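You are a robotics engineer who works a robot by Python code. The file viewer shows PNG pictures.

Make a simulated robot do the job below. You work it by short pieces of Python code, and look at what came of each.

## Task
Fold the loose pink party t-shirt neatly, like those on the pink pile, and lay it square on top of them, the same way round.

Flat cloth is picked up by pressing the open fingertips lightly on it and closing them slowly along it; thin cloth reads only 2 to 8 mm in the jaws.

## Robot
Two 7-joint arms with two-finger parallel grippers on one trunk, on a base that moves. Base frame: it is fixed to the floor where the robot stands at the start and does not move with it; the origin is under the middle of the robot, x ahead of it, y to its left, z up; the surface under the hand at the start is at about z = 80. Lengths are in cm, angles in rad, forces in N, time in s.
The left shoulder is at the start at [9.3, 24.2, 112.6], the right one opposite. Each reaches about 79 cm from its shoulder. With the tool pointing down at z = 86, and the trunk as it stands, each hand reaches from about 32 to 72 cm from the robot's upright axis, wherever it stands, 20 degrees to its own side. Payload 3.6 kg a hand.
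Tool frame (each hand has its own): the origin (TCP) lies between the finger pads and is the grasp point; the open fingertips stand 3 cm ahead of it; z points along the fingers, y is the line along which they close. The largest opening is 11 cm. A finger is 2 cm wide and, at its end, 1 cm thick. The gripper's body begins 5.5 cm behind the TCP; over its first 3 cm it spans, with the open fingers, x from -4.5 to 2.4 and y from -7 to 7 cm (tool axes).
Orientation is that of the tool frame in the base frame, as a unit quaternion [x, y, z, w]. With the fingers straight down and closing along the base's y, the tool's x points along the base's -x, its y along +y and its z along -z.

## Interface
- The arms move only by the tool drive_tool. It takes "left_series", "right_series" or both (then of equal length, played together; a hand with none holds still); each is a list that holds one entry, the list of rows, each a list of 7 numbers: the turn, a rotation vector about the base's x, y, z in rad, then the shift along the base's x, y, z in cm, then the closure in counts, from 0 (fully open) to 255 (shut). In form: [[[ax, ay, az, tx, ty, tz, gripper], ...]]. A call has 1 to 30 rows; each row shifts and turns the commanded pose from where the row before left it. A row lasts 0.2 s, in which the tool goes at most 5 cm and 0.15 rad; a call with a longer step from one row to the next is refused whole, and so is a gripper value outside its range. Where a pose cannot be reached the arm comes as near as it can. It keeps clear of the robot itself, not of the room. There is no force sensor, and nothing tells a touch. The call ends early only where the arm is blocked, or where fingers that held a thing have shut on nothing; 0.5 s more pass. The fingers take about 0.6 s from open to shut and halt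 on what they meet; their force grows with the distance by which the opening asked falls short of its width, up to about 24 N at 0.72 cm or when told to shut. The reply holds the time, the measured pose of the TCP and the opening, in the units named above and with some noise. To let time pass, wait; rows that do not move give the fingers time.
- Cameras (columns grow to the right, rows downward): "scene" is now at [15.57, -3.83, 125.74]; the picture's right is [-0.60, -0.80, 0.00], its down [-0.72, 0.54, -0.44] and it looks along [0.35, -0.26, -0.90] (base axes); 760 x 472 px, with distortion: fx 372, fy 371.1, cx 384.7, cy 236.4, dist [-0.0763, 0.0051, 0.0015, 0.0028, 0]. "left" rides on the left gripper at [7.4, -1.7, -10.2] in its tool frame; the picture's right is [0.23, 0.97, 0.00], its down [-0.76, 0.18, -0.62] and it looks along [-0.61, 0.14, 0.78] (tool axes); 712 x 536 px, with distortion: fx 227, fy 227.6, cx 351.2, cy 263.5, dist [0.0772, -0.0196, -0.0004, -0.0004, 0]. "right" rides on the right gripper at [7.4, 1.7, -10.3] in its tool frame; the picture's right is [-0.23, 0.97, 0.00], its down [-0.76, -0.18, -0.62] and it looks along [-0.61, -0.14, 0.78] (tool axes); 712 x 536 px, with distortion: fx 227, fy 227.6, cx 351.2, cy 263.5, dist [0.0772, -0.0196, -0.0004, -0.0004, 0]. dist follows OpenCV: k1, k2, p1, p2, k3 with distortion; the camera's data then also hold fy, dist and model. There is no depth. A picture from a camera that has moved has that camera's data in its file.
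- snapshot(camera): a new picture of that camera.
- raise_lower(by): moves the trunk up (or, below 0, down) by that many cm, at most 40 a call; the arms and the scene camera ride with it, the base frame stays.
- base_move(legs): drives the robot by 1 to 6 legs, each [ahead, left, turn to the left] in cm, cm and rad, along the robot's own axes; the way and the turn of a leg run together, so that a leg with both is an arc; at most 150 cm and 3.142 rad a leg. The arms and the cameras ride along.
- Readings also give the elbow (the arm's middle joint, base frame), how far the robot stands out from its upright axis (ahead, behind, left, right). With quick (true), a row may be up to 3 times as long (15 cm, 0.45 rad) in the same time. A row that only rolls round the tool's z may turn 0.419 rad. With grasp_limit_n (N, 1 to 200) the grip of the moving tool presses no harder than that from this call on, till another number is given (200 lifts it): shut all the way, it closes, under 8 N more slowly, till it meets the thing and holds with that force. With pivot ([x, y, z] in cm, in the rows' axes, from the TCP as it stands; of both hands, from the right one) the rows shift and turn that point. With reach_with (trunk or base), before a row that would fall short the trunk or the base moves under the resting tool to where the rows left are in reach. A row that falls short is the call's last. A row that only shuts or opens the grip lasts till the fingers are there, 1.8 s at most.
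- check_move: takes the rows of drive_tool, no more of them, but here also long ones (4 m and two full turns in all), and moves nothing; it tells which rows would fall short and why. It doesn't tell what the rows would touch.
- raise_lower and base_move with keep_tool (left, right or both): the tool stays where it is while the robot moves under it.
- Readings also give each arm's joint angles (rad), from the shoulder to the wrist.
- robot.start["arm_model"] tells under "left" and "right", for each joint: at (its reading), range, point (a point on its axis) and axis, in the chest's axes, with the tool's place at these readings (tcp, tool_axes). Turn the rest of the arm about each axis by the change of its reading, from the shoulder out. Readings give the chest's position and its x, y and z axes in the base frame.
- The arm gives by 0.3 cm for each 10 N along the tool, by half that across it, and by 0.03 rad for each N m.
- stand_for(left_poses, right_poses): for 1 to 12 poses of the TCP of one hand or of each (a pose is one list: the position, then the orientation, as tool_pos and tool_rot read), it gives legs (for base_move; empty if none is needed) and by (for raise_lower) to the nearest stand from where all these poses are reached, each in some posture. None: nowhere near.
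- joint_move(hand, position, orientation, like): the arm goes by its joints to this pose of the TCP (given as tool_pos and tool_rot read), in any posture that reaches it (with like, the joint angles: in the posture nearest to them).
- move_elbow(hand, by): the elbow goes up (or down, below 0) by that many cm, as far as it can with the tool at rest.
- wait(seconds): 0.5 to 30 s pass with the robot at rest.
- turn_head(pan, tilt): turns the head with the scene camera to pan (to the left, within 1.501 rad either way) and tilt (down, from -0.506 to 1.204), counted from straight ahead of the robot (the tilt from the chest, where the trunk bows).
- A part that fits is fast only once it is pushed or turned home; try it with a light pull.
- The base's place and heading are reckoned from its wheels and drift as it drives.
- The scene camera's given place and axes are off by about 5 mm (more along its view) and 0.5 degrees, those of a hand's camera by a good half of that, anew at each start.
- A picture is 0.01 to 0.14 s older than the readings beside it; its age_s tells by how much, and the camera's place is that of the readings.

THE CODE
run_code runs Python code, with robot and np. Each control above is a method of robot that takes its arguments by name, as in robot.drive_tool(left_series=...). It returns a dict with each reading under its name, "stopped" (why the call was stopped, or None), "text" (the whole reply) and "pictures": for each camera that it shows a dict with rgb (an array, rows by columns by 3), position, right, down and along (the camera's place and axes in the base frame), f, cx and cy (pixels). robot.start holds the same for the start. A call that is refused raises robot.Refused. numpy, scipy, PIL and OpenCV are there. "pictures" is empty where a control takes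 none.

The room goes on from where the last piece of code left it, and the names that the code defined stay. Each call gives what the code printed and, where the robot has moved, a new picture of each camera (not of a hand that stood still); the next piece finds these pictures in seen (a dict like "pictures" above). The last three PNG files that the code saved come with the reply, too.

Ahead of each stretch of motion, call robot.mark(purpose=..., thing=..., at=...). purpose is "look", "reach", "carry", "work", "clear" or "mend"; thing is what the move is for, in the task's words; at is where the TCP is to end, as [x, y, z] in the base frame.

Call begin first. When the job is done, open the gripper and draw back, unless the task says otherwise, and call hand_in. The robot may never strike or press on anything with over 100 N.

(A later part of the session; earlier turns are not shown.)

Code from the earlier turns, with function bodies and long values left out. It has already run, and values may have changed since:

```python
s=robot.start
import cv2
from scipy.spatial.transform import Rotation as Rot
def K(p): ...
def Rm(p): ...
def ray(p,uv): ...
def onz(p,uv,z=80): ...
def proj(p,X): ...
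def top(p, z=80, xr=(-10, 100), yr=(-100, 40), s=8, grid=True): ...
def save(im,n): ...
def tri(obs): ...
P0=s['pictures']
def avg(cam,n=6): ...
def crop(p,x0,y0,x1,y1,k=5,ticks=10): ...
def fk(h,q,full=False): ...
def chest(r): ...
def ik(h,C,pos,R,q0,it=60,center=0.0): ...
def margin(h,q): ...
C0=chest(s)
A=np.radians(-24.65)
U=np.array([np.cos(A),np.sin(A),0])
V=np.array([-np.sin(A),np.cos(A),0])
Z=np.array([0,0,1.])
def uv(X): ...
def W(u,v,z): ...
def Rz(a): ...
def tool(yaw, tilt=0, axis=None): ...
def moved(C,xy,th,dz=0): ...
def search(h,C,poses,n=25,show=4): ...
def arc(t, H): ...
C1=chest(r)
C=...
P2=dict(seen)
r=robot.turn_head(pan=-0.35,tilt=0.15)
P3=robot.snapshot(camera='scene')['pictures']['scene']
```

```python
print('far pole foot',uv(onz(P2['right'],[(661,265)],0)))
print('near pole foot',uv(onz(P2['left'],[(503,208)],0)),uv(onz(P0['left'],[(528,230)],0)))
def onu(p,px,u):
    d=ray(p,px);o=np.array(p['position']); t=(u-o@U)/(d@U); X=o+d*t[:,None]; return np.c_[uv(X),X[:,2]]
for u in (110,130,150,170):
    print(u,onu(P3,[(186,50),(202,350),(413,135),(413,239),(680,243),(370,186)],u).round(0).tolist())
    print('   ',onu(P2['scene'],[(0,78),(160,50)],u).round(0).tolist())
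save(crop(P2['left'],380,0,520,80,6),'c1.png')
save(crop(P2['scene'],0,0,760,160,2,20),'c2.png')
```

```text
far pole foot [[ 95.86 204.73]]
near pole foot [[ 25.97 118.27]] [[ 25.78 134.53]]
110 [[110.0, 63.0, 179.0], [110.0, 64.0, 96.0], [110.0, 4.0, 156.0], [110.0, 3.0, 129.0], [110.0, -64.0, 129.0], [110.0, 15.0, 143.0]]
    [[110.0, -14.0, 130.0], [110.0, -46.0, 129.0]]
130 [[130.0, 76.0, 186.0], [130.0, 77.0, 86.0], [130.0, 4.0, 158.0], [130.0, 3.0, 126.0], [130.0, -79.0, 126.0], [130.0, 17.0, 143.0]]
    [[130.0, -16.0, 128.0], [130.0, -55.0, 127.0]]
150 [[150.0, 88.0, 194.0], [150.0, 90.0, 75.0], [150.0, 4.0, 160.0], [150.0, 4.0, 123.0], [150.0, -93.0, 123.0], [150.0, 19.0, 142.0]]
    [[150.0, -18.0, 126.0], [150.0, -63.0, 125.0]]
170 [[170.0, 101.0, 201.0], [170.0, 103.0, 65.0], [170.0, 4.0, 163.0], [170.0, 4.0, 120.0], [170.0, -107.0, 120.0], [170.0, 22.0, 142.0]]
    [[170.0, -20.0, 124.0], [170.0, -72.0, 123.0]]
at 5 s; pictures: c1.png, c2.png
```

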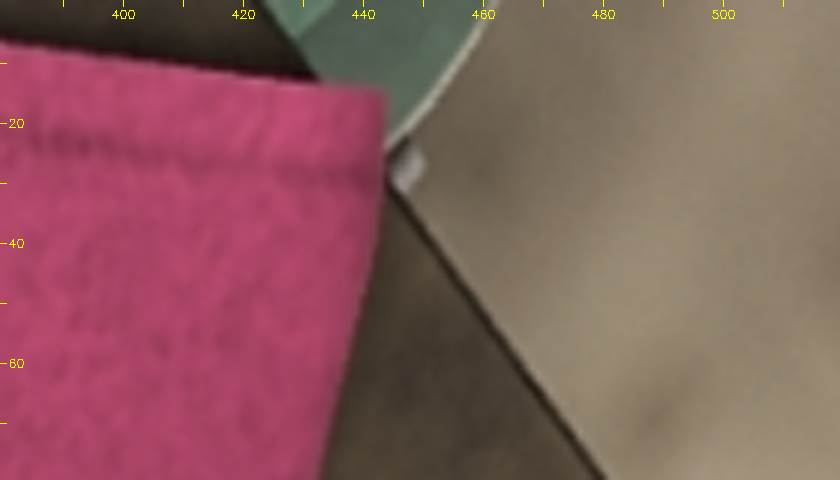

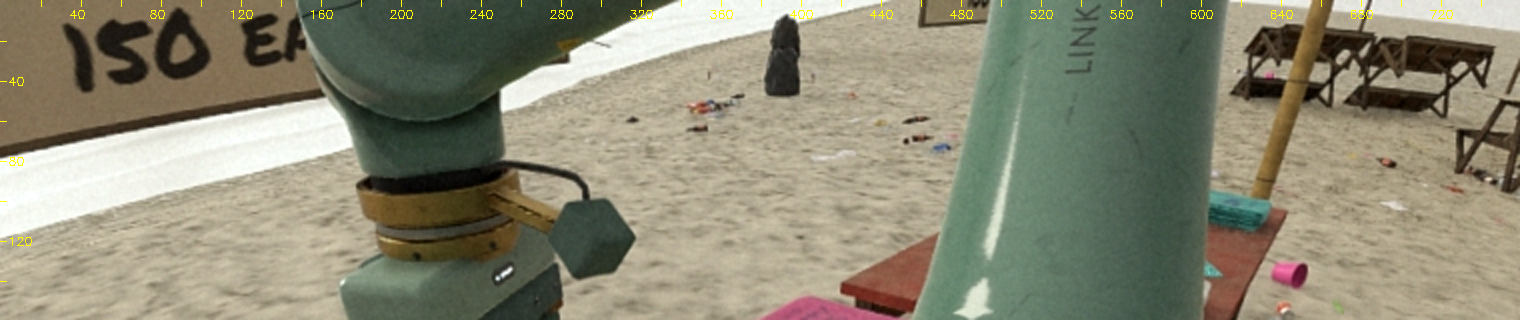

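```python
def leg_to(r,xy,th):
    x,y,h=r['robot x, y, heading']; d=Rz(-h)@np.array([xy[0]-x,xy[1]-y,0]); dt=th-h
    k=1 if abs(dt)<1e-6 else (dt/2)/np.sin(dt/2)
    a=Rz(-dt/2)@d*k
    return [float(a[0]),float(a[1]),float(dt)]
robot.mark(purpose="reach",thing="pink t-shirt",at=W(25.8,11.2,83.3).tolist())
lg=leg_to(r,W(-18,-16,0),A); print(lg)
r=robot.base_move(legs=[lg]); print(r['text']); print(uv([r['robot x, y, heading'][:2]+[0]]))
r=robot.turn_head(pan=0.0,tilt=0.85)
def topT(p,z=80.7,ur=(-10,105),vr=(-70,60),s=8,grid=True):
    q=dict(p); Rt=np.array([U,V,Z])
    for k in('position','right','down','along'): q[k]=Rt@np.array(p[k])
    return top(q,z,ur,vr,s,grid)
P4=avg('scene',3); save(topT(P4),'t1.png')
```

```text
[-21.087618152976514, -11.985143619646413, -0.4322236606166022]
time_s: 7.5
left_tool_pos: [11.3, -29.04, 122.13]
left_tool_rot: [0.22, 0.976, -0.001, 0.0]
left_grip_width: 10.99
left_joint angles: [2.316, 0.03, -1.758, 1.433, 2.803, -1.838, 1.904]
left_elbow: [14.82, -0.2, 140.81]
right_tool_pos: [-12.66, -54.05, 119.25]
right_tool_rot: [0.22, 0.976, 0.0, 0.002]
right_grip_width: 10.99
right_joint angles: [0.37, 2.445, -0.182, 2.232, 2.779, -1.44, 0.723]
right_elbow: [-39.89, -48.2, 146.31]
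trunk travel left (down, up): [-34.3, 42.0]
robot x, y, heading: [-22.89, -6.84, -0.447]
stands out: [46.0, 32.0, 30.0, 52.0]
chest position: [-19.66, -8.56, 122.95]
chest axes: [[0.8978, -0.4261, -0.1116], [0.4289, 0.9034, 0.0004], [0.1006, -0.0482, 0.9938]]
head pan, tilt: [-0.353, 0.148]
[[-17.95 -15.76]]
at 9 s; pictures: scene, right, left, t1.png
```

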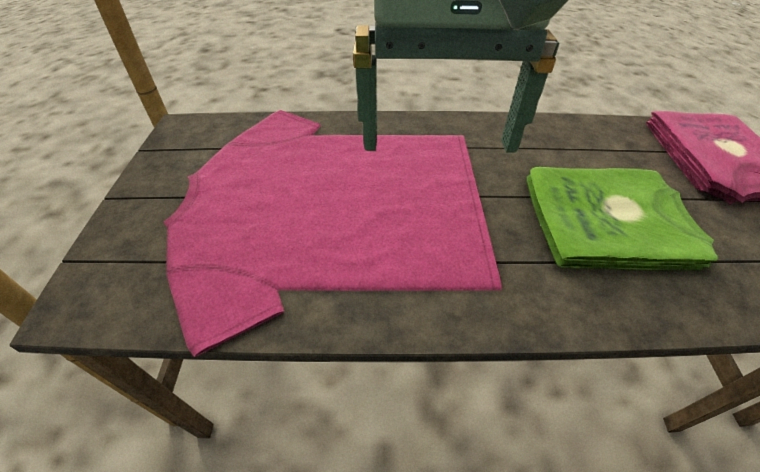

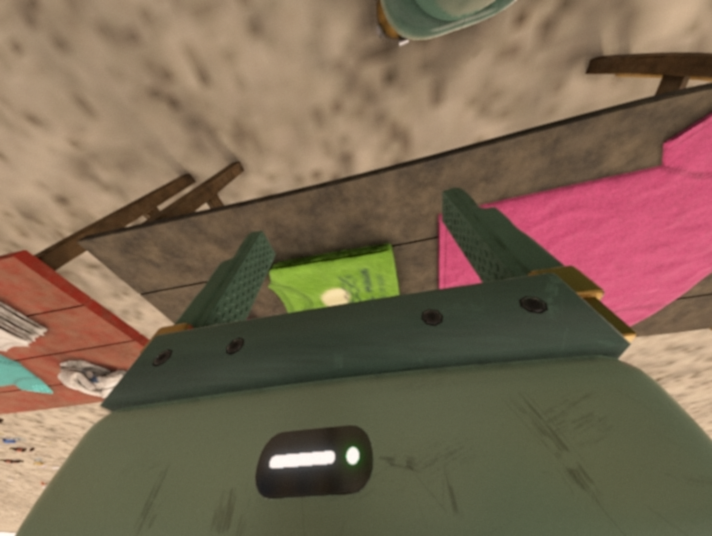

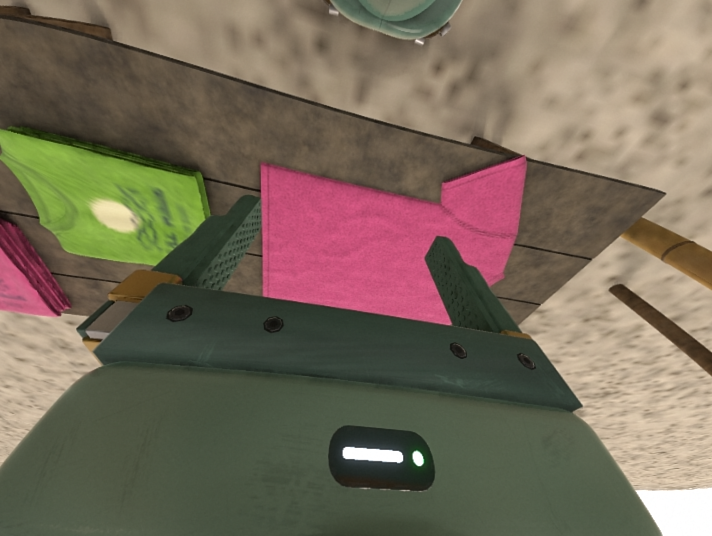

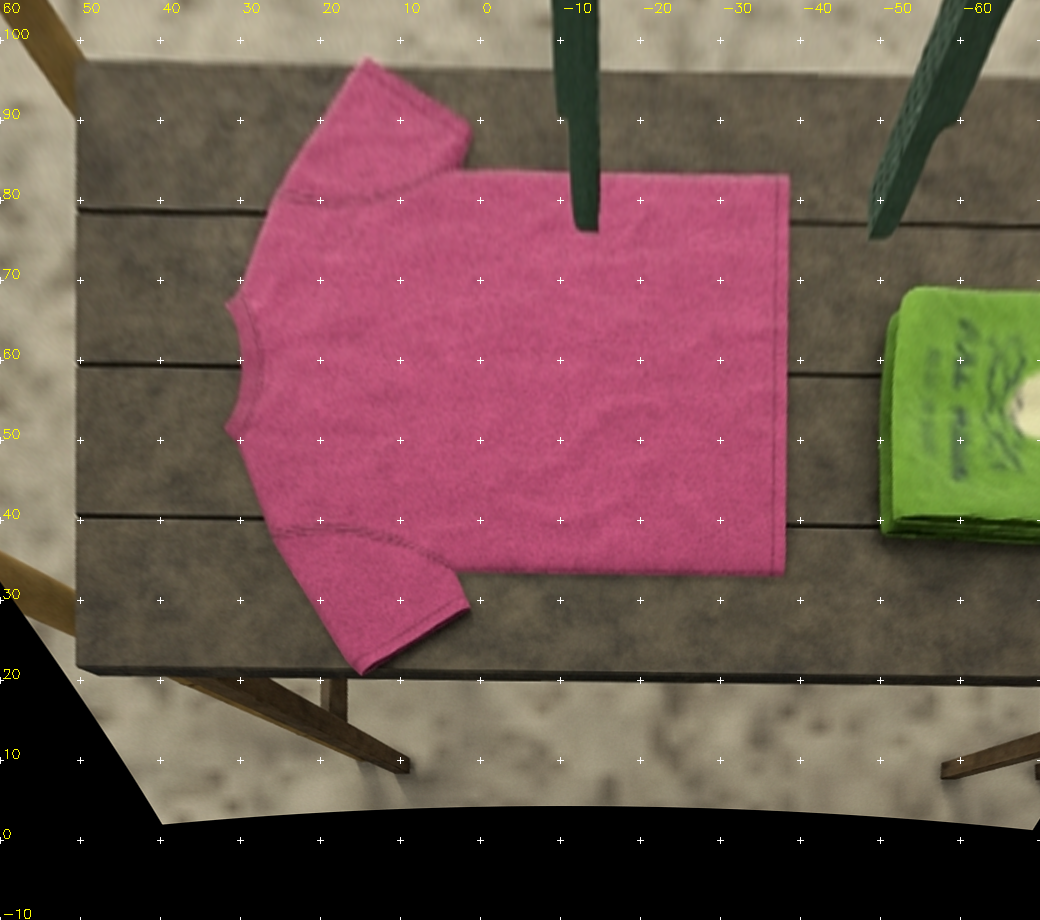

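```python
P5=dict(seen); P5['scene']=avg('scene',8)
save(crop(P5['scene'],150,250,310,370,7),'c1.png')
save(crop(P5['scene'],515,100,760,280,5),'c2.png')
a=topT(P5['right'],z=20,ur=(-30,40),vr=(-70,30),s=6); b=topT(P5['left'],z=20,ur=(-30,40),vr=(-70,30),s=6)
save(np.vstack([a,b]),'t1.png')
print('legs feet',uv(onz(P5['scene'],[(212,436),(668,430),(738,422)],0)))
print('legs feet r',uv(onz(P5['right'],[(240,165),(190,177),(590,66)],0)))
print('table right corner',uv(onz(P5['right'],[(79,242),(25,253)],80.3)))
```

```text
legs feet [[  26.34   43.35]
 [  24.77 -116.34]
 [  25.39 -145.08]]
legs feet r [[  25.14 -118.62]
 [  24.91 -147.92]
 [  26.75   43.63]]
table right corner [[  19.57 -124.47]
 [  19.16 -140.03]]
at 9 s; pictures: c1.png, c2.png, t1.png
```

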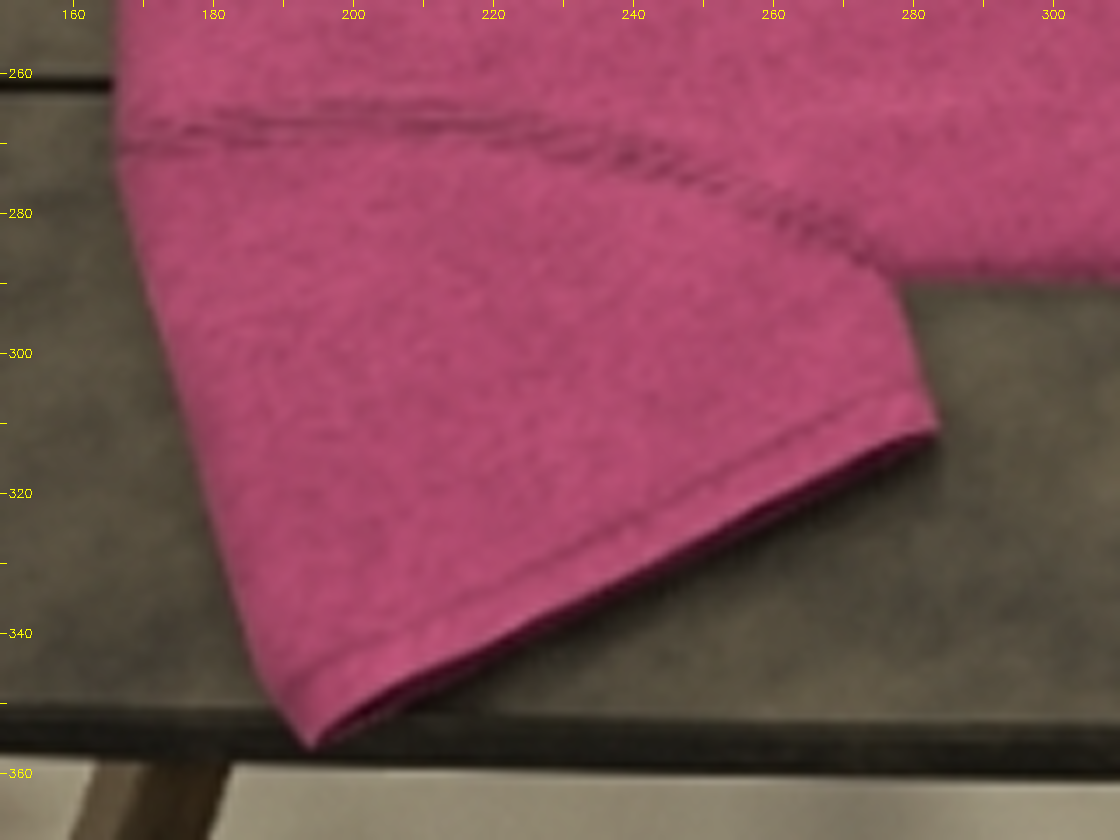

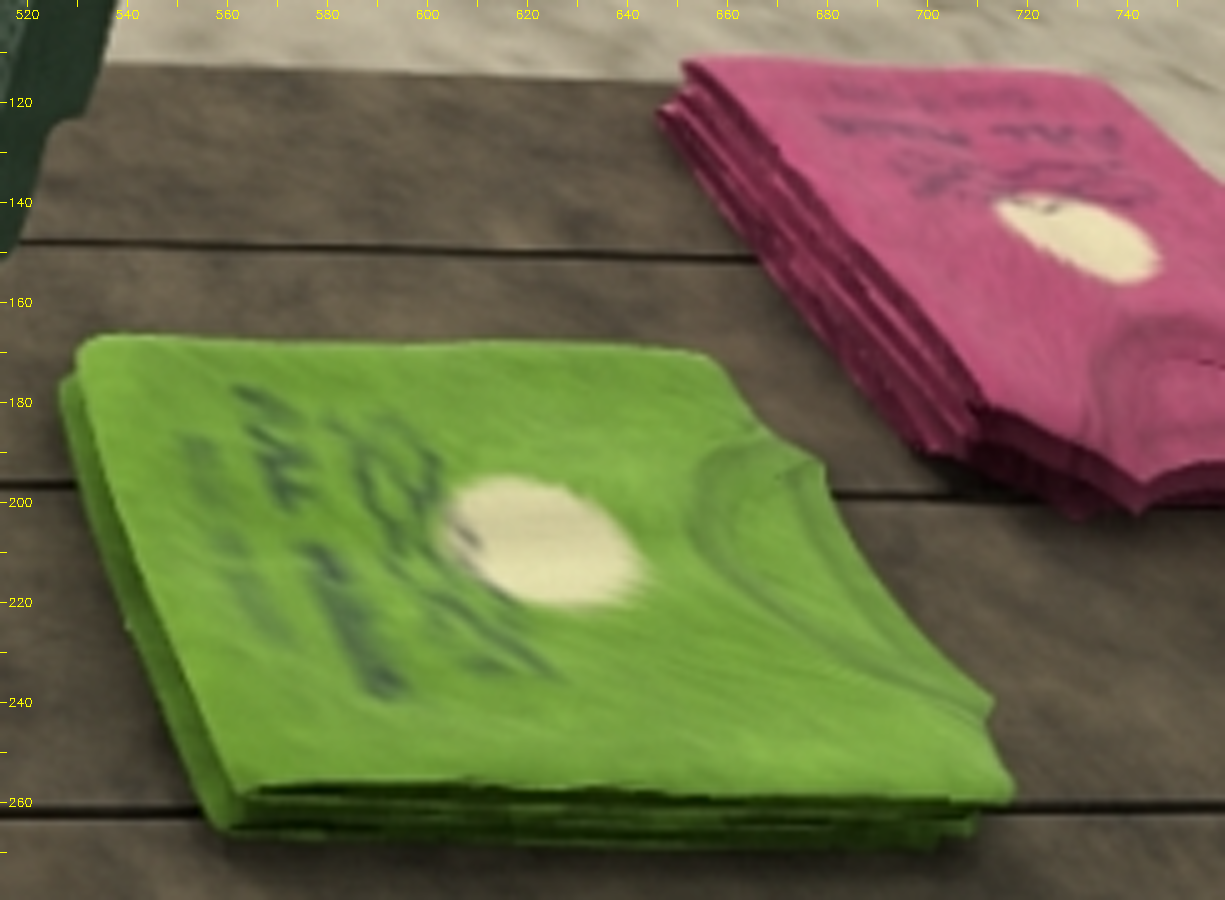

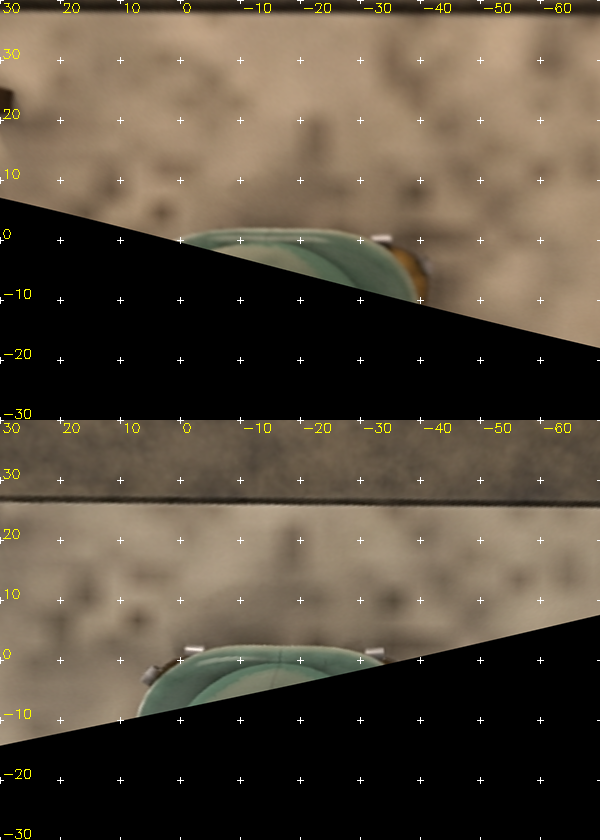

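```python
def setframe(deg):
    global A,U,V
    A=np.radians(deg); U=np.array([np.cos(A),np.sin(A),0]); V=np.array([-np.sin(A),np.cos(A),0])
setframe(-25.3)
sc,rc,lc=P5['scene'],P5['right'],P5['left']
def T3(obs):
    X,res=tri(obs); return np.r_[uv(X)[0],X[2]],res
print('hemN',T3([(sc,(501.5,289)),(lc,(260.5,164)),(rc,(439,216))]))
print('slN1',T3([(sc,(194,356)),(lc,(526.5,156))]))
print('slN2',T3([(sc,(283.5,311)),(lc,(441.5,183)),(rc,(663,143))]))
for k,p in {'hemN':(501.5,289),'hemF':(464,135.5),'armN':(277,289),'slN1':(194,356),'slN2':(283.5,311),'colN':(165,222),'colF':(187,177),'slF1':(279,110),'slF2':(320,127)}.items(): print(k,uv(onz(sc,[p],80.7)))
print('edge',uv(onz(sc,[(11,345),(300,353),(740,356)],80.3)))
for z in (84,84.5):print('pile',z,uv(onz(sc,[(651,112),(736,114.5),(710,181),(743,196)],z)))
print('pile bottom',uv(onz(sc,[(646,123),(700,189)],80.6)))
print('green',uv(onz(sc,[(531,167),(656,170.5),(679,192),(713,240),(718,259),(563,258)],82.9)))
rs=robot.wait(seconds=0.5) if False else r
C=chest(r); print(uv([r['robot x, y, heading'][:2]+[0]]))
RL=tool(A-np.pi/2);RR=tool(A+np.pi/2)
L=[(W(25,14,90),RL),(W(25,14,83.3),RL),(W(17,14,86),RL),(W(8,14,86),RL)]
Rr=[(W(36.5,-36,90),RR),(W(36.5,-36,83.3),RR),(W(28,-36,86),RR),(W(19,-36,86),RR)]
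for t in np.linspace(0.15,1,7):
    d,hh=arc(t,16); L.append((W(8+33*d,14,83.8+hh),tool(A-np.pi/2,0.15*t,V)))
    d,hh=arc(t,7); Rr.append((W(19+11*d,-36,83.8+hh),tool(A+np.pi/2,0.6*t,V)))
oL=search('left',C,L,n=16);oR=search('right',C,Rr,n=16)
```

```text
hemN (array([ 33.59, -38.16,  80.48]), [array([3. , 0.8]), array([2.9, 0.5]), array([-0.,  1.])])
slN1 (array([20.08, 14.51, 81.32]), [array([1.2, 1. ]), array([0.9, 0.9])])
slN2 (array([28.51,  1.14, 80.61]), [array([2.2, 3.2]), array([2.2, 0.5]), array([-0.7,  3. ])])
hemN [[ 33.62 -37.57]]
hemF [[ 83.21 -37.86]]
armN [[33.68  3.62]]
slN1 [[20.5  15.11]]
slN2 [[29.09  1.61]]
colN [[50.91 32.06]]
colF [[66.25 32.6 ]]
slF1 [[97.35 15.51]]
slF2 [[87.62  1.91]]
edge [[ 21.32  50.78]
 [ 21.52  -2.31]
 [ 19.57 -76.71]]
pile 84 [[  92.37  -94.28]
 [  93.36 -123.24]
 [  61.25  -93.65]
 [  56.14  -99.12]]
pile 84.5 [[  91.47  -93.56]
 [  92.46 -122.24]
 [  60.65  -92.93]
 [  55.58  -98.35]]
pile bottom [[ 91.82 -94.18]
 [ 62.19 -93.77]]
green [[ 66.74 -51.25]
 [ 66.16 -82.72]
 [ 58.34 -84.49]
 [ 43.57 -84.07]
 [ 38.59 -82.11]
 [ 39.06 -50.05]]
[[-17.77 -15.97]]
   left m0.12 [ 0.92  0.99 -1.05  1.89  1.76 -1.9  -0.17] [ 1.26  0.31 -1.2   0.46  1.74 -1.76 -0.9 ] elbow [ 16.66  28.31 110.48] [ 21.02   6.61 111.05]
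   left m0.12 [ 1.4   1.04 -1.66  1.89 -2.27  1.55  2.  ] [ 1.38  0.32 -1.75  0.46 -1.9   1.59  1.24] elbow [ 19.22  28.04 117.38] [ 21.73   6.48 113.05]
   right m0.40 [ 1.52  0.55 -1.75  1.34 -2.09  1.52  1.94] [ 1.38  0.27 -1.9   0.76 -1.85  1.98  1.37] elbow [ -9.06 -55.46 117.54] [ -4.26 -48.79 112.77]
at 9 s; pictures: none, as the robot has not moved
```

```python
def follow(h,C,poses,q,c=0.1,pr=True):
    qs=[]
    for p in poses:
        q,e,er,el=ik(h,C,*p,q,40,c); qs.append(q)
        if pr: print('  ',q,'e%.2f %.2f m%.2f'%(e,er,margin(h,q).min()),np.r_[uv(el)[0],el[2]])
    return qs
qR=follow('right',C,Rr,[1.2,0.6,-1.3,1.34,1.8,-1.9,-0.2])
qL=follow('left',C,L,[1.2,1.0,-1.3,1.89,1.8,-1.9,-0.1])
```

```text
[ 1.24  0.53 -1.29  1.34  1.78 -1.85 -0.23] e0.00 0.00 m0.94 [ 13.76 -53.74 111.42]
   [ 1.13  0.47 -1.29  1.19  1.62 -1.69 -0.37] e0.00 0.00 m0.87 [ 13.05 -51.9  108.22]
   [ 1.1   0.69 -1.34  1.7   1.67 -1.78 -0.05] e0.00 0.00 m0.82 [  9.71 -58.06 109.09]
   [ 1.03  0.84 -1.4   2.05  1.59 -1.78  0.18] e0.00 0.00 m0.46 [  6.26 -61.65 109.16]
   [ 1.12  0.81 -1.44  1.95  1.76 -1.81  0.13] e0.00 0.00 m0.57 [  8.08 -60.76 110.44]
   [ 1.25  0.77 -1.49  1.86  1.95 -1.85  0.09] e0.00 0.00 m0.66 [ 10.02 -59.99 112.73]
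   [ 1.32  0.73 -1.53  1.74  2.11 -1.9   0.05] e0.00 0.00 m0.76 [ 11.54 -58.8  114.01]
   [ 1.35  0.65 -1.54  1.57  2.22 -1.97 -0.02] e0.00 0.00 m0.64 [ 12.93 -56.95 114.17]
   [ 1.34  0.56 -1.55  1.35  2.31 -2.03 -0.1 ] e0.00 0.00 m0.55 [ 14.27 -54.33 113.49]
   [ 1.29  0.44 -1.51  1.08  2.35 -2.13 -0.19] e0.00 0.00 m0.51 [ 15.12 -50.92 111.59]
   [ 1.21  0.28 -1.39  0.76  2.31 -2.26 -0.28] e0.00 0.00 m0.55 [ 15.4  -46.23 109.07]
   [ 1.1   1.03 -1.28  1.89  1.77 -1.75 -0.19] e0.00 0.00 m0.63 [  3.89  33.34 113.25]
   [ 0.97  0.96 -1.29  1.76  1.59 -1.6  -0.3 ] e0.00 0.00 m0.75 [  3.77  32.04 110.17]
   [ 0.92  1.16 -1.32  2.12  1.55 -1.6  -0.12] e0.00 0.00 m0.40 [ -0.66  35.56 112.83]
   [ 0.73  1.33 -1.32  2.39  1.36 -1.53  0.02] e0.00 0.00 m0.12 [ -5.49  37.68 114.74]
   [ 0.91  1.28 -1.23  2.33  1.69 -1.73  0.  ] e0.00 0.00 m0.18 [ -3.08  37.21 115.39]
   [ 1.19  1.22 -1.28  2.22  1.98 -1.89  0.02] e0.00 0.00 m0.29 [  0.2   36.4  117.17]
   [ 1.42  1.12 -1.4   2.04  2.13 -1.95 -0.02] e0.00 0.00 m0.47 [  3.61  34.99 119.08]
   [ 1.51  0.99 -1.48  1.78  2.16 -1.95 -0.14] e0.00 0.00 m0.70 [  7.35  32.5  119.61]
   [ 1.46  0.81 -1.46  1.44  2.11 -1.93 -0.32] e0.00 0.00 m0.75 [ 11.1   28.6  117.74]
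   [ 1.33  0.6  -1.34  1.04  1.97 -1.9  -0.53] e0.00 0.00 m0.89 [ 13.85  23.3  113.85]
   [ 1.25  0.31 -1.15  0.46  1.71 -1.77 -0.9 ] e0.00 0.00 m0.43 [ 16.13  14.89 110.9 ]
at 9 s; pictures: none, as the robot has not moved
```

```python
def cnt(w): return float(np.clip(255*(1-w/11),0,255))
def pose(r,h): return np.array(r[h+'_tool_pos']),Rot.from_quat(r[h+'_tool_rot']).as_matrix()
def rows_of(p0,way):
    # way: list of (pos,R,width), one a row
    out=[];P,R=p0
    for p,Rn,w in way:
        out.append([*map(float,Rot.from_matrix(Rn@R.T).as_rotvec()),*map(float,np.array(p)-P),cnt(w)]);P,R=np.array(p),Rn
    return out
def lerp(a,b,n,ease=True):
    out=[];rv=Rot.from_matrix(b[1]@a[1].T).as_rotvec()
    for i in range(1,n+1):
        t=i/n
        if ease: t=0.5*t+0.5*(3*t*t-2*t**3)
        out.append((np.array(a[0])+(np.array(b[0])-a[0])*t,Rot.from_rotvec(rv*t).as_matrix()@a[1],a[2]+(b[2]-a[2])*t))
    return out
CMD={}
def show(r):
    print('t',r['time_s'],'stopped',r['stopped'])
    for h in('left','right'):
        P,R=pose(r,h); print(' ',h,np.r_[uv(P)[0],P[2]],'z-axis',np.r_[uv(R[:,2])[0],R[2,2]],'w',r[h+'_grip_width'],'q',np.array(r[h+'_joint angles']))
    print('  base',uv([r['robot x, y, heading'][:2]+[0]])[0],round(np.degrees(r['robot x, y, heading'][2]-A),1),'chest z',r['chest position'][2])
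def go(left=None,right=None,check=False,**kw):
    global r
    a={}
    for h,w in(('left',left),('right',right)):
        if w: a[h+'_series']=[rows_of(CMD[h][:2],w)]
    if check:
        t=robot.check_move(**a)['text']; print(t); return t
    r=robot.drive_tool(**a,**kw)
    for h,w in(('left',left),('right',right)):
        if w: CMD[h]=w[-1]
    show(r)
    if r['stopped']: print(r['text'])
    return r
def sync(h,w=None): CMD[h]=(*pose(r,h),CMD[h][2] if w is None else w)
sync('left',11);sync('right',11)
wl=lerp(CMD['left'],(W(25,14,91),RL,4.8),14)
t=go(left=wl,check=True)
if 'short' not in t:
    robot.mark(purpose="reach",thing="pink t-shirt, near sleeve",at=W(25,14,83.3).tolist())
    go(left=wl)
    robot.mark(purpose="reach",thing="pink t-shirt, near hem corner",at=W(36.5,-36,83.3).tolist())
    r=robot.joint_move(hand='right',position=W(36.5,-36,92).tolist(),orientation=Rot.from_matrix(RR).as_quat().tolist(),like=qR[0].tolist()); show(r); sync('right')
```

```text
every row is in reach
t 12.3 stopped None
  left [24.95 14.09 90.93] z-axis [ 0. -0. -1.] w 4.79 q [ 1.36  1.06 -1.58  1.91  1.8  -1.61 -0.22]
  right [ 11.74 -54.25 119.25] z-axis [ 0.  0. -1.] w 10.99 q [ 0.37  2.44 -0.18  2.23  2.78 -1.44  0.72]
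  base [-17.77 -15.97] -0.3 chest z 122.94
t 16.4 stopped None
  left [24.97 14.08 90.94] z-axis [ 0. -0. -1.] w 4.79 q [ 1.36  1.06 -1.58  1.91  1.8  -1.61 -0.21]
  right [ 36.52 -36.02  92.01] z-axis [-0.  0. -1.] w 10.99 q [ 1.28  0.55 -1.29  1.37  1.83 -1.9  -0.18]
  base [-17.77 -15.97] -0.3 chest z 122.9
at 16 s; pictures: scene, right, left
```

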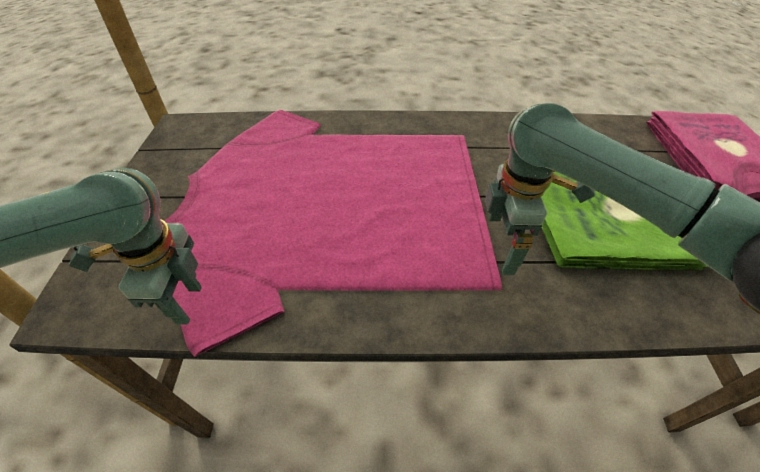

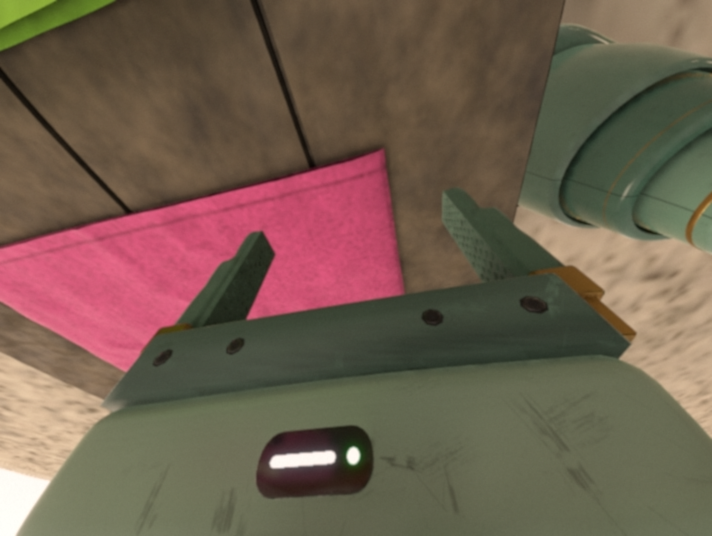

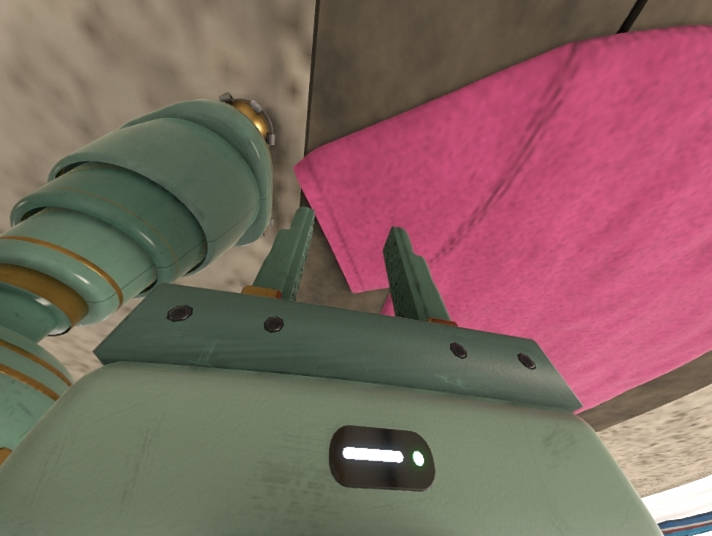

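```python
P6={k:avg(k,3) for k in('left','right')}
def side(p,v0,ur=(-50,30),zr=(0,125),s=6):
    us=np.arange(ur[0],ur[1],1/s); zs=np.arange(zr[1],zr[0],-1/s); UU,ZZ=np.meshgrid(us,zs)
    X=UU.reshape(-1,1)*U+v0*V+ZZ.reshape(-1,1)*Z
    q=proj(p,X).astype(np.float32)
    im=np.ascontiguousarray(cv2.remap(p['rgb'],q[:,0].reshape(UU.shape),q[:,1].reshape(UU.shape),cv2.INTER_CUBIC))
    for u in range(ur[0],ur[1],10):
        cv2.putText(im,str(u),(int((u-ur[0])*s),12),0,0.4,(255,255,0),1)
        for z in range(zr[0],zr[1],10):
            cv2.drawMarker(im,(int((u-ur[0])*s),int((zr[1]-z)*s)),(255,255,255),cv2.MARKER_CROSS,7,1)
            if u==ur[0]: cv2.putText(im,str(z),(2,int((zr[1]-z)*s)),0,0.4,(255,255,0),1)
    return im
save(np.hstack([side(P6['left'],-16),side(P6['right'],-16)]),'t1.png')
print('hemN',T3([(P6['right'],(384,149.5)),(sc,(501.5,289))]),T3([(P6['right'],(384,149.5)),(lc,(260.5,164))]),T3([(P6['right'],(384,149.5)),(rc,(439,216))]))
print('slN1',T3([(P6['left'],(293.5,168)),(sc,(194,356))]),T3([(P6['left'],(293.5,168)),(lc,(526.5,156))]))
print('slN2',T3([(P6['left'],(352,293)),(sc,(283.5,311))]),T3([(P6['left'],(352,293)),(lc,(441.5,183))]))
save(np.hstack([topT(P6['left'],80.7,(15,45),(0,30),18),topT(P6['right'],80.7,(20,50),(-50,-20),18)]),'t2.png')
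```

```text
hemN (array([ 33.25, -37.79,  80.83]), [array([-2.3,  4.6]), array([1.8, 1.3])]) (array([ 33.11, -38.34,  81.88]), [array([-0.3,  0.4]), array([-0.1, -0.2])]) (array([ 33.02, -38.23,  81.  ]), [array([-0.2, -1.1]), array([ 0.4, -0.1])])
slN1 (array([20.09, 14.73, 81.49]), [array([0.9, 0.9]), array([-0.4,  0.4])]) (array([19.96, 14.56, 80.88]), [array([0.5, 0.3]), array([ 0.2, -0.2])])
slN2 (array([28.32,  1.39, 81.48]), [array([1.8, 1.4]), array([-0.5,  1.6])]) (array([28.39,  0.63, 80.57]), [array([0.9, 0.3]), array([ 0.3, -0.6])])
at 16 s; pictures: t1.png, t2.png
```

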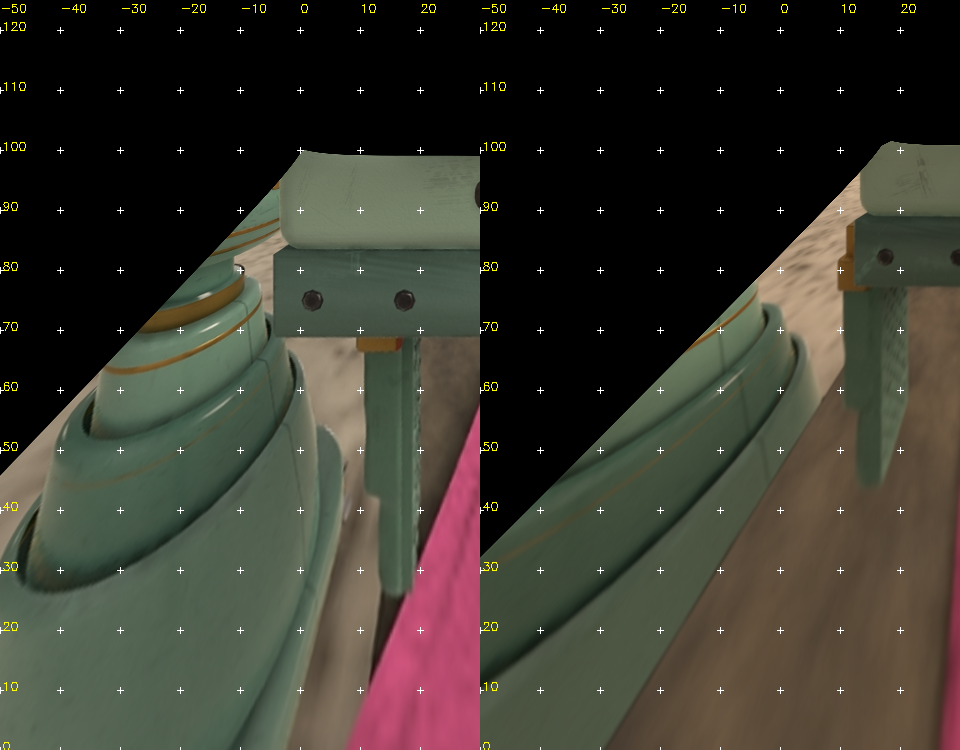

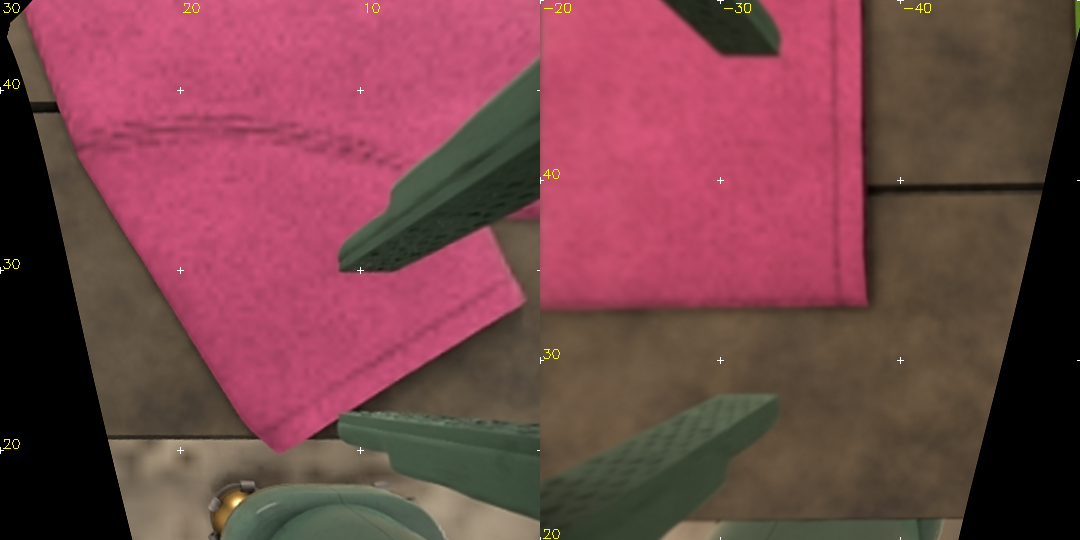

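```python
def chain(a,*segs):
    out=[]
    for b,n in segs:
        out+=lerp(a,b,n,ease=False); a=b
    return out
robot.mark(purpose="reach",thing="pink t-shirt, near sleeve and hem corner",at=W(24.4,13.9,83.2).tolist())
wl=chain(CMD['left'],((W(24.4,13.9,84.6),RL,4.8),4),((W(24.4,13.9,83.2),RL,4.8),4))
wr=chain(CMD['right'],((W(36.4,-36.3,84.6),RR,4.8),4),((W(36.4,-36.3,83.2),RR,4.8),4))
go(wl,wr)
```

```text
t 18.3 stopped None
  left [24.35 13.91 83.26] z-axis [ 0. -0. -1.] w 4.79 q [ 1.2   0.99 -1.6   1.79  1.6  -1.43 -0.29]
  right [ 36.34 -36.29  83.24] z-axis [ 0.   -0.01 -1.  ] w 4.76 q [ 1.13  0.48 -1.28  1.21  1.62 -1.7  -0.37]
  base [-17.77 -15.97] -0.3 chest z 122.91
at 18 s; pictures: scene, right, left
```

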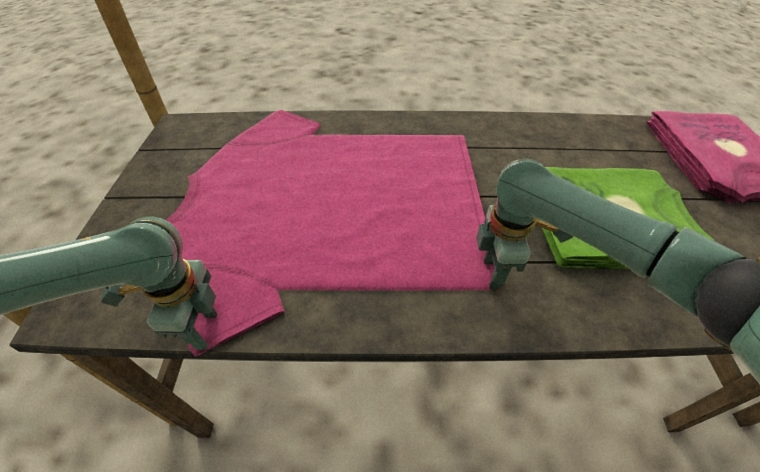

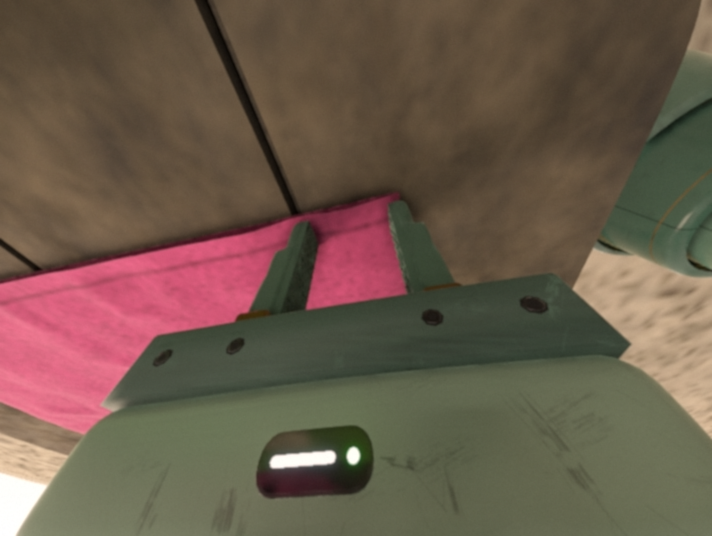

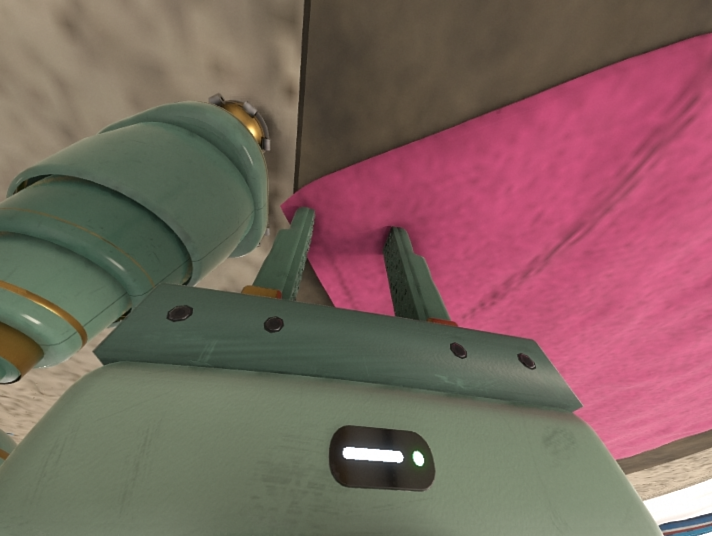

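```python
P7={k:avg(k,3) for k in('left','right')}
def planeh(pa,pb,ur,vr,zs=np.arange(79,82,0.1)):
    sc_=[]
    for z in zs:
        a=cv2.cvtColor(topT(pa,z,ur,vr,8,False),cv2.COLOR_RGB2GRAY).astype(np.float32);b=cv2.cvtColor(topT(pb,z,ur,vr,8,False),cv2.COLOR_RGB2GRAY).astype(np.float32)
        f=lambda x:cv2.GaussianBlur(x,(0,0),1.5)-cv2.GaussianBlur(x,(0,0),8)
        a=f(a);b=f(b); sc_.append((a*b).sum()/np.sqrt((a*a).sum()*(b*b).sum()))
    i=int(np.argmax(sc_)); return round(float(zs[i]),2),round(float(sc_[i]),2)
print('right table',planeh(P6['right'],P7['right'],(22,30),(-46,-36)),planeh(P6['right'],P7['right'],(44,62),(-46,-40)),planeh(P6['right'],P7['right'],(24,44),(-46,-40)))
print('right cloth',planeh(P6['right'],P7['right'],(48,60),(-37.5,-33)))
print('left table',planeh(P6['left'],P7['left'],(18,26),(21,26)),'cloth',planeh(P6['left'],P7['left'],(33,42),(14,23)))
save(np.hstack([crop(P7['left'],260,160,440,320,3),crop(P7['right'],260,160,440,320,3)]),'c1.png')
```

```text
right table (81.7, 0.03) (80.6, 0.18) (79.4, 0.37)
right cloth (81.2, 0.82)
left table (79.0, -0.04) cloth (80.8, 0.29)
at 18 s; pictures: c1.png
```

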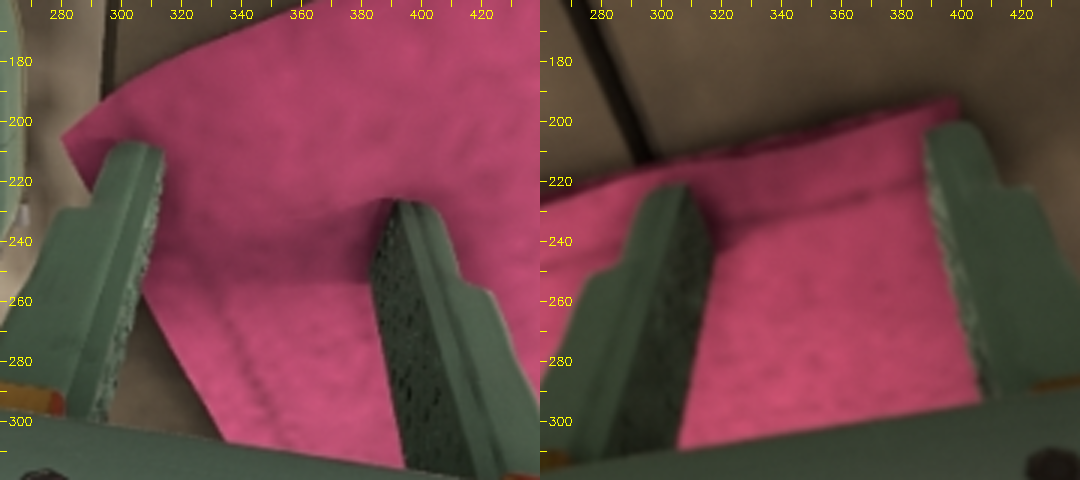

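```python
robot.mark(purpose="work",thing="pink t-shirt, near sleeve and hem corner",at=W(24.4,13.9,82.8).tolist())
go(chain(CMD['left'],((W(24.4,13.9,82.8),RL,4.8),2)),chain(CMD['right'],((W(36.4,-36.3,82.8),RR,4.8),2)))
gl=r['left_tool_pos'][2]-82.8; gr=r['right_tool_pos'][2]-82.8; print(gl,gr)
if min(gl,gr)>0.12:
    go(chain(CMD['left'],((W(24.4,13.9,82.8),RL,0),10),((W(24.4,13.9,82.8),RL,0),2)),chain(CMD['right'],((W(36.4,-36.3,82.8),RR,0),10),((W(36.4,-36.3,82.8),RR,0),2)))
```

```text
t 19.1 stopped None
  left [24.36 13.9  83.21] z-axis [ 0.01 -0.   -1.  ] w 4.79 q [ 1.19  0.99 -1.6   1.78  1.6  -1.42 -0.29]
  right [ 36.32 -36.29  83.11] z-axis [ 0.01 -0.01 -1.  ] w 4.72 q [ 1.12  0.48 -1.28  1.21  1.61 -1.68 -0.37]
  base [-17.77 -15.97] -0.3 chest z 122.92
0.4099999999999966 0.3100000000000023
t 28.3 stopped None
  left [24.42 13.83 83.25] z-axis [-0. -0. -1.] w 0.28 q [ 1.2   0.99 -1.6   1.78  1.61 -1.43 -0.29]
  right [ 36.33 -36.22  83.12] z-axis [ 0.01 -0.01 -1.  ] w 0.53 q [ 1.12  0.48 -1.28  1.21  1.6  -1.68 -0.36]
  base [-17.77 -15.97] -0.3 chest z 122.9
at 28 s; pictures: scene, right, left
```

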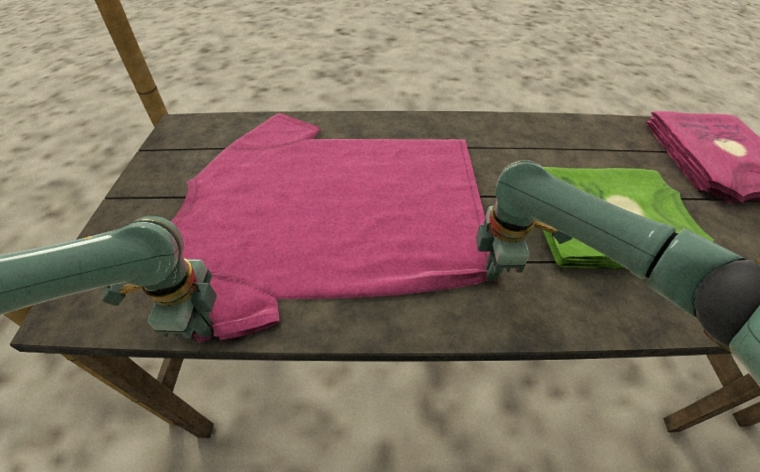

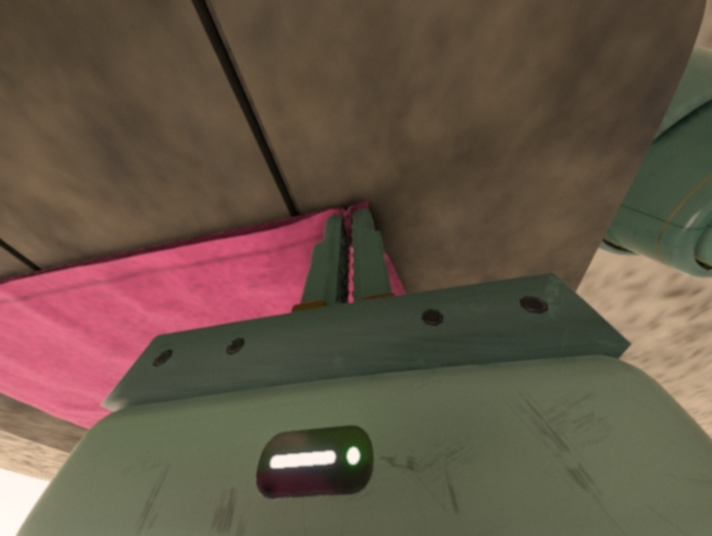

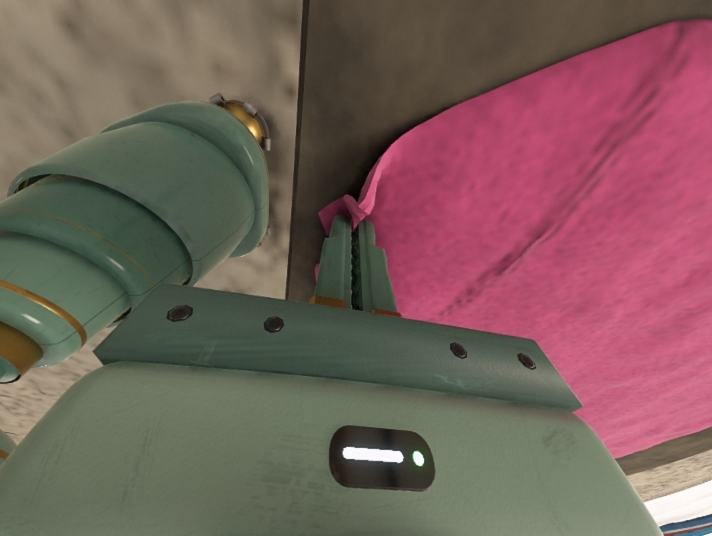

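```python
robot.mark(purpose="work",thing="pink t-shirt, draw it nearer",at=W(8.6,13.9,87).tolist())
wl=chain(CMD['left'],((W(23.9,13.9,85.2),RL,0),2))
wr=chain(CMD['right'],((W(35.9,-36.3,85.0),RR,0),2))
wl+=lerp(wl[-1],(W(8.8,13.9,87),RL,0),11); wr+=lerp(wr[-1],(W(20.6,-36.3,85.8),RR,0),11)
t=go(wl,wr,check=True)
if 'short' not in t:
    go(wl,wr)
    P8=avg('scene',3); save(topT(P8,80.7,(0,100),(-60,50),9),'t1.png')
```

```text
every row is in reach
t 31.4 stopped None
  left [ 8.8  13.87 87.03] z-axis [-0. -0. -1.] w 0.28 q [ 1.09  1.33 -1.66  2.4   1.39 -1.48  0.03]
  right [ 20.49 -36.27  85.81] z-axis [ 0.  0. -1.] w 0.49 q [ 1.03  0.83 -1.38  2.    1.6  -1.78  0.13]
  base [-17.77 -15.97] -0.3 chest z 122.89
at 32 s; pictures: scene, right, left, t1.png
```

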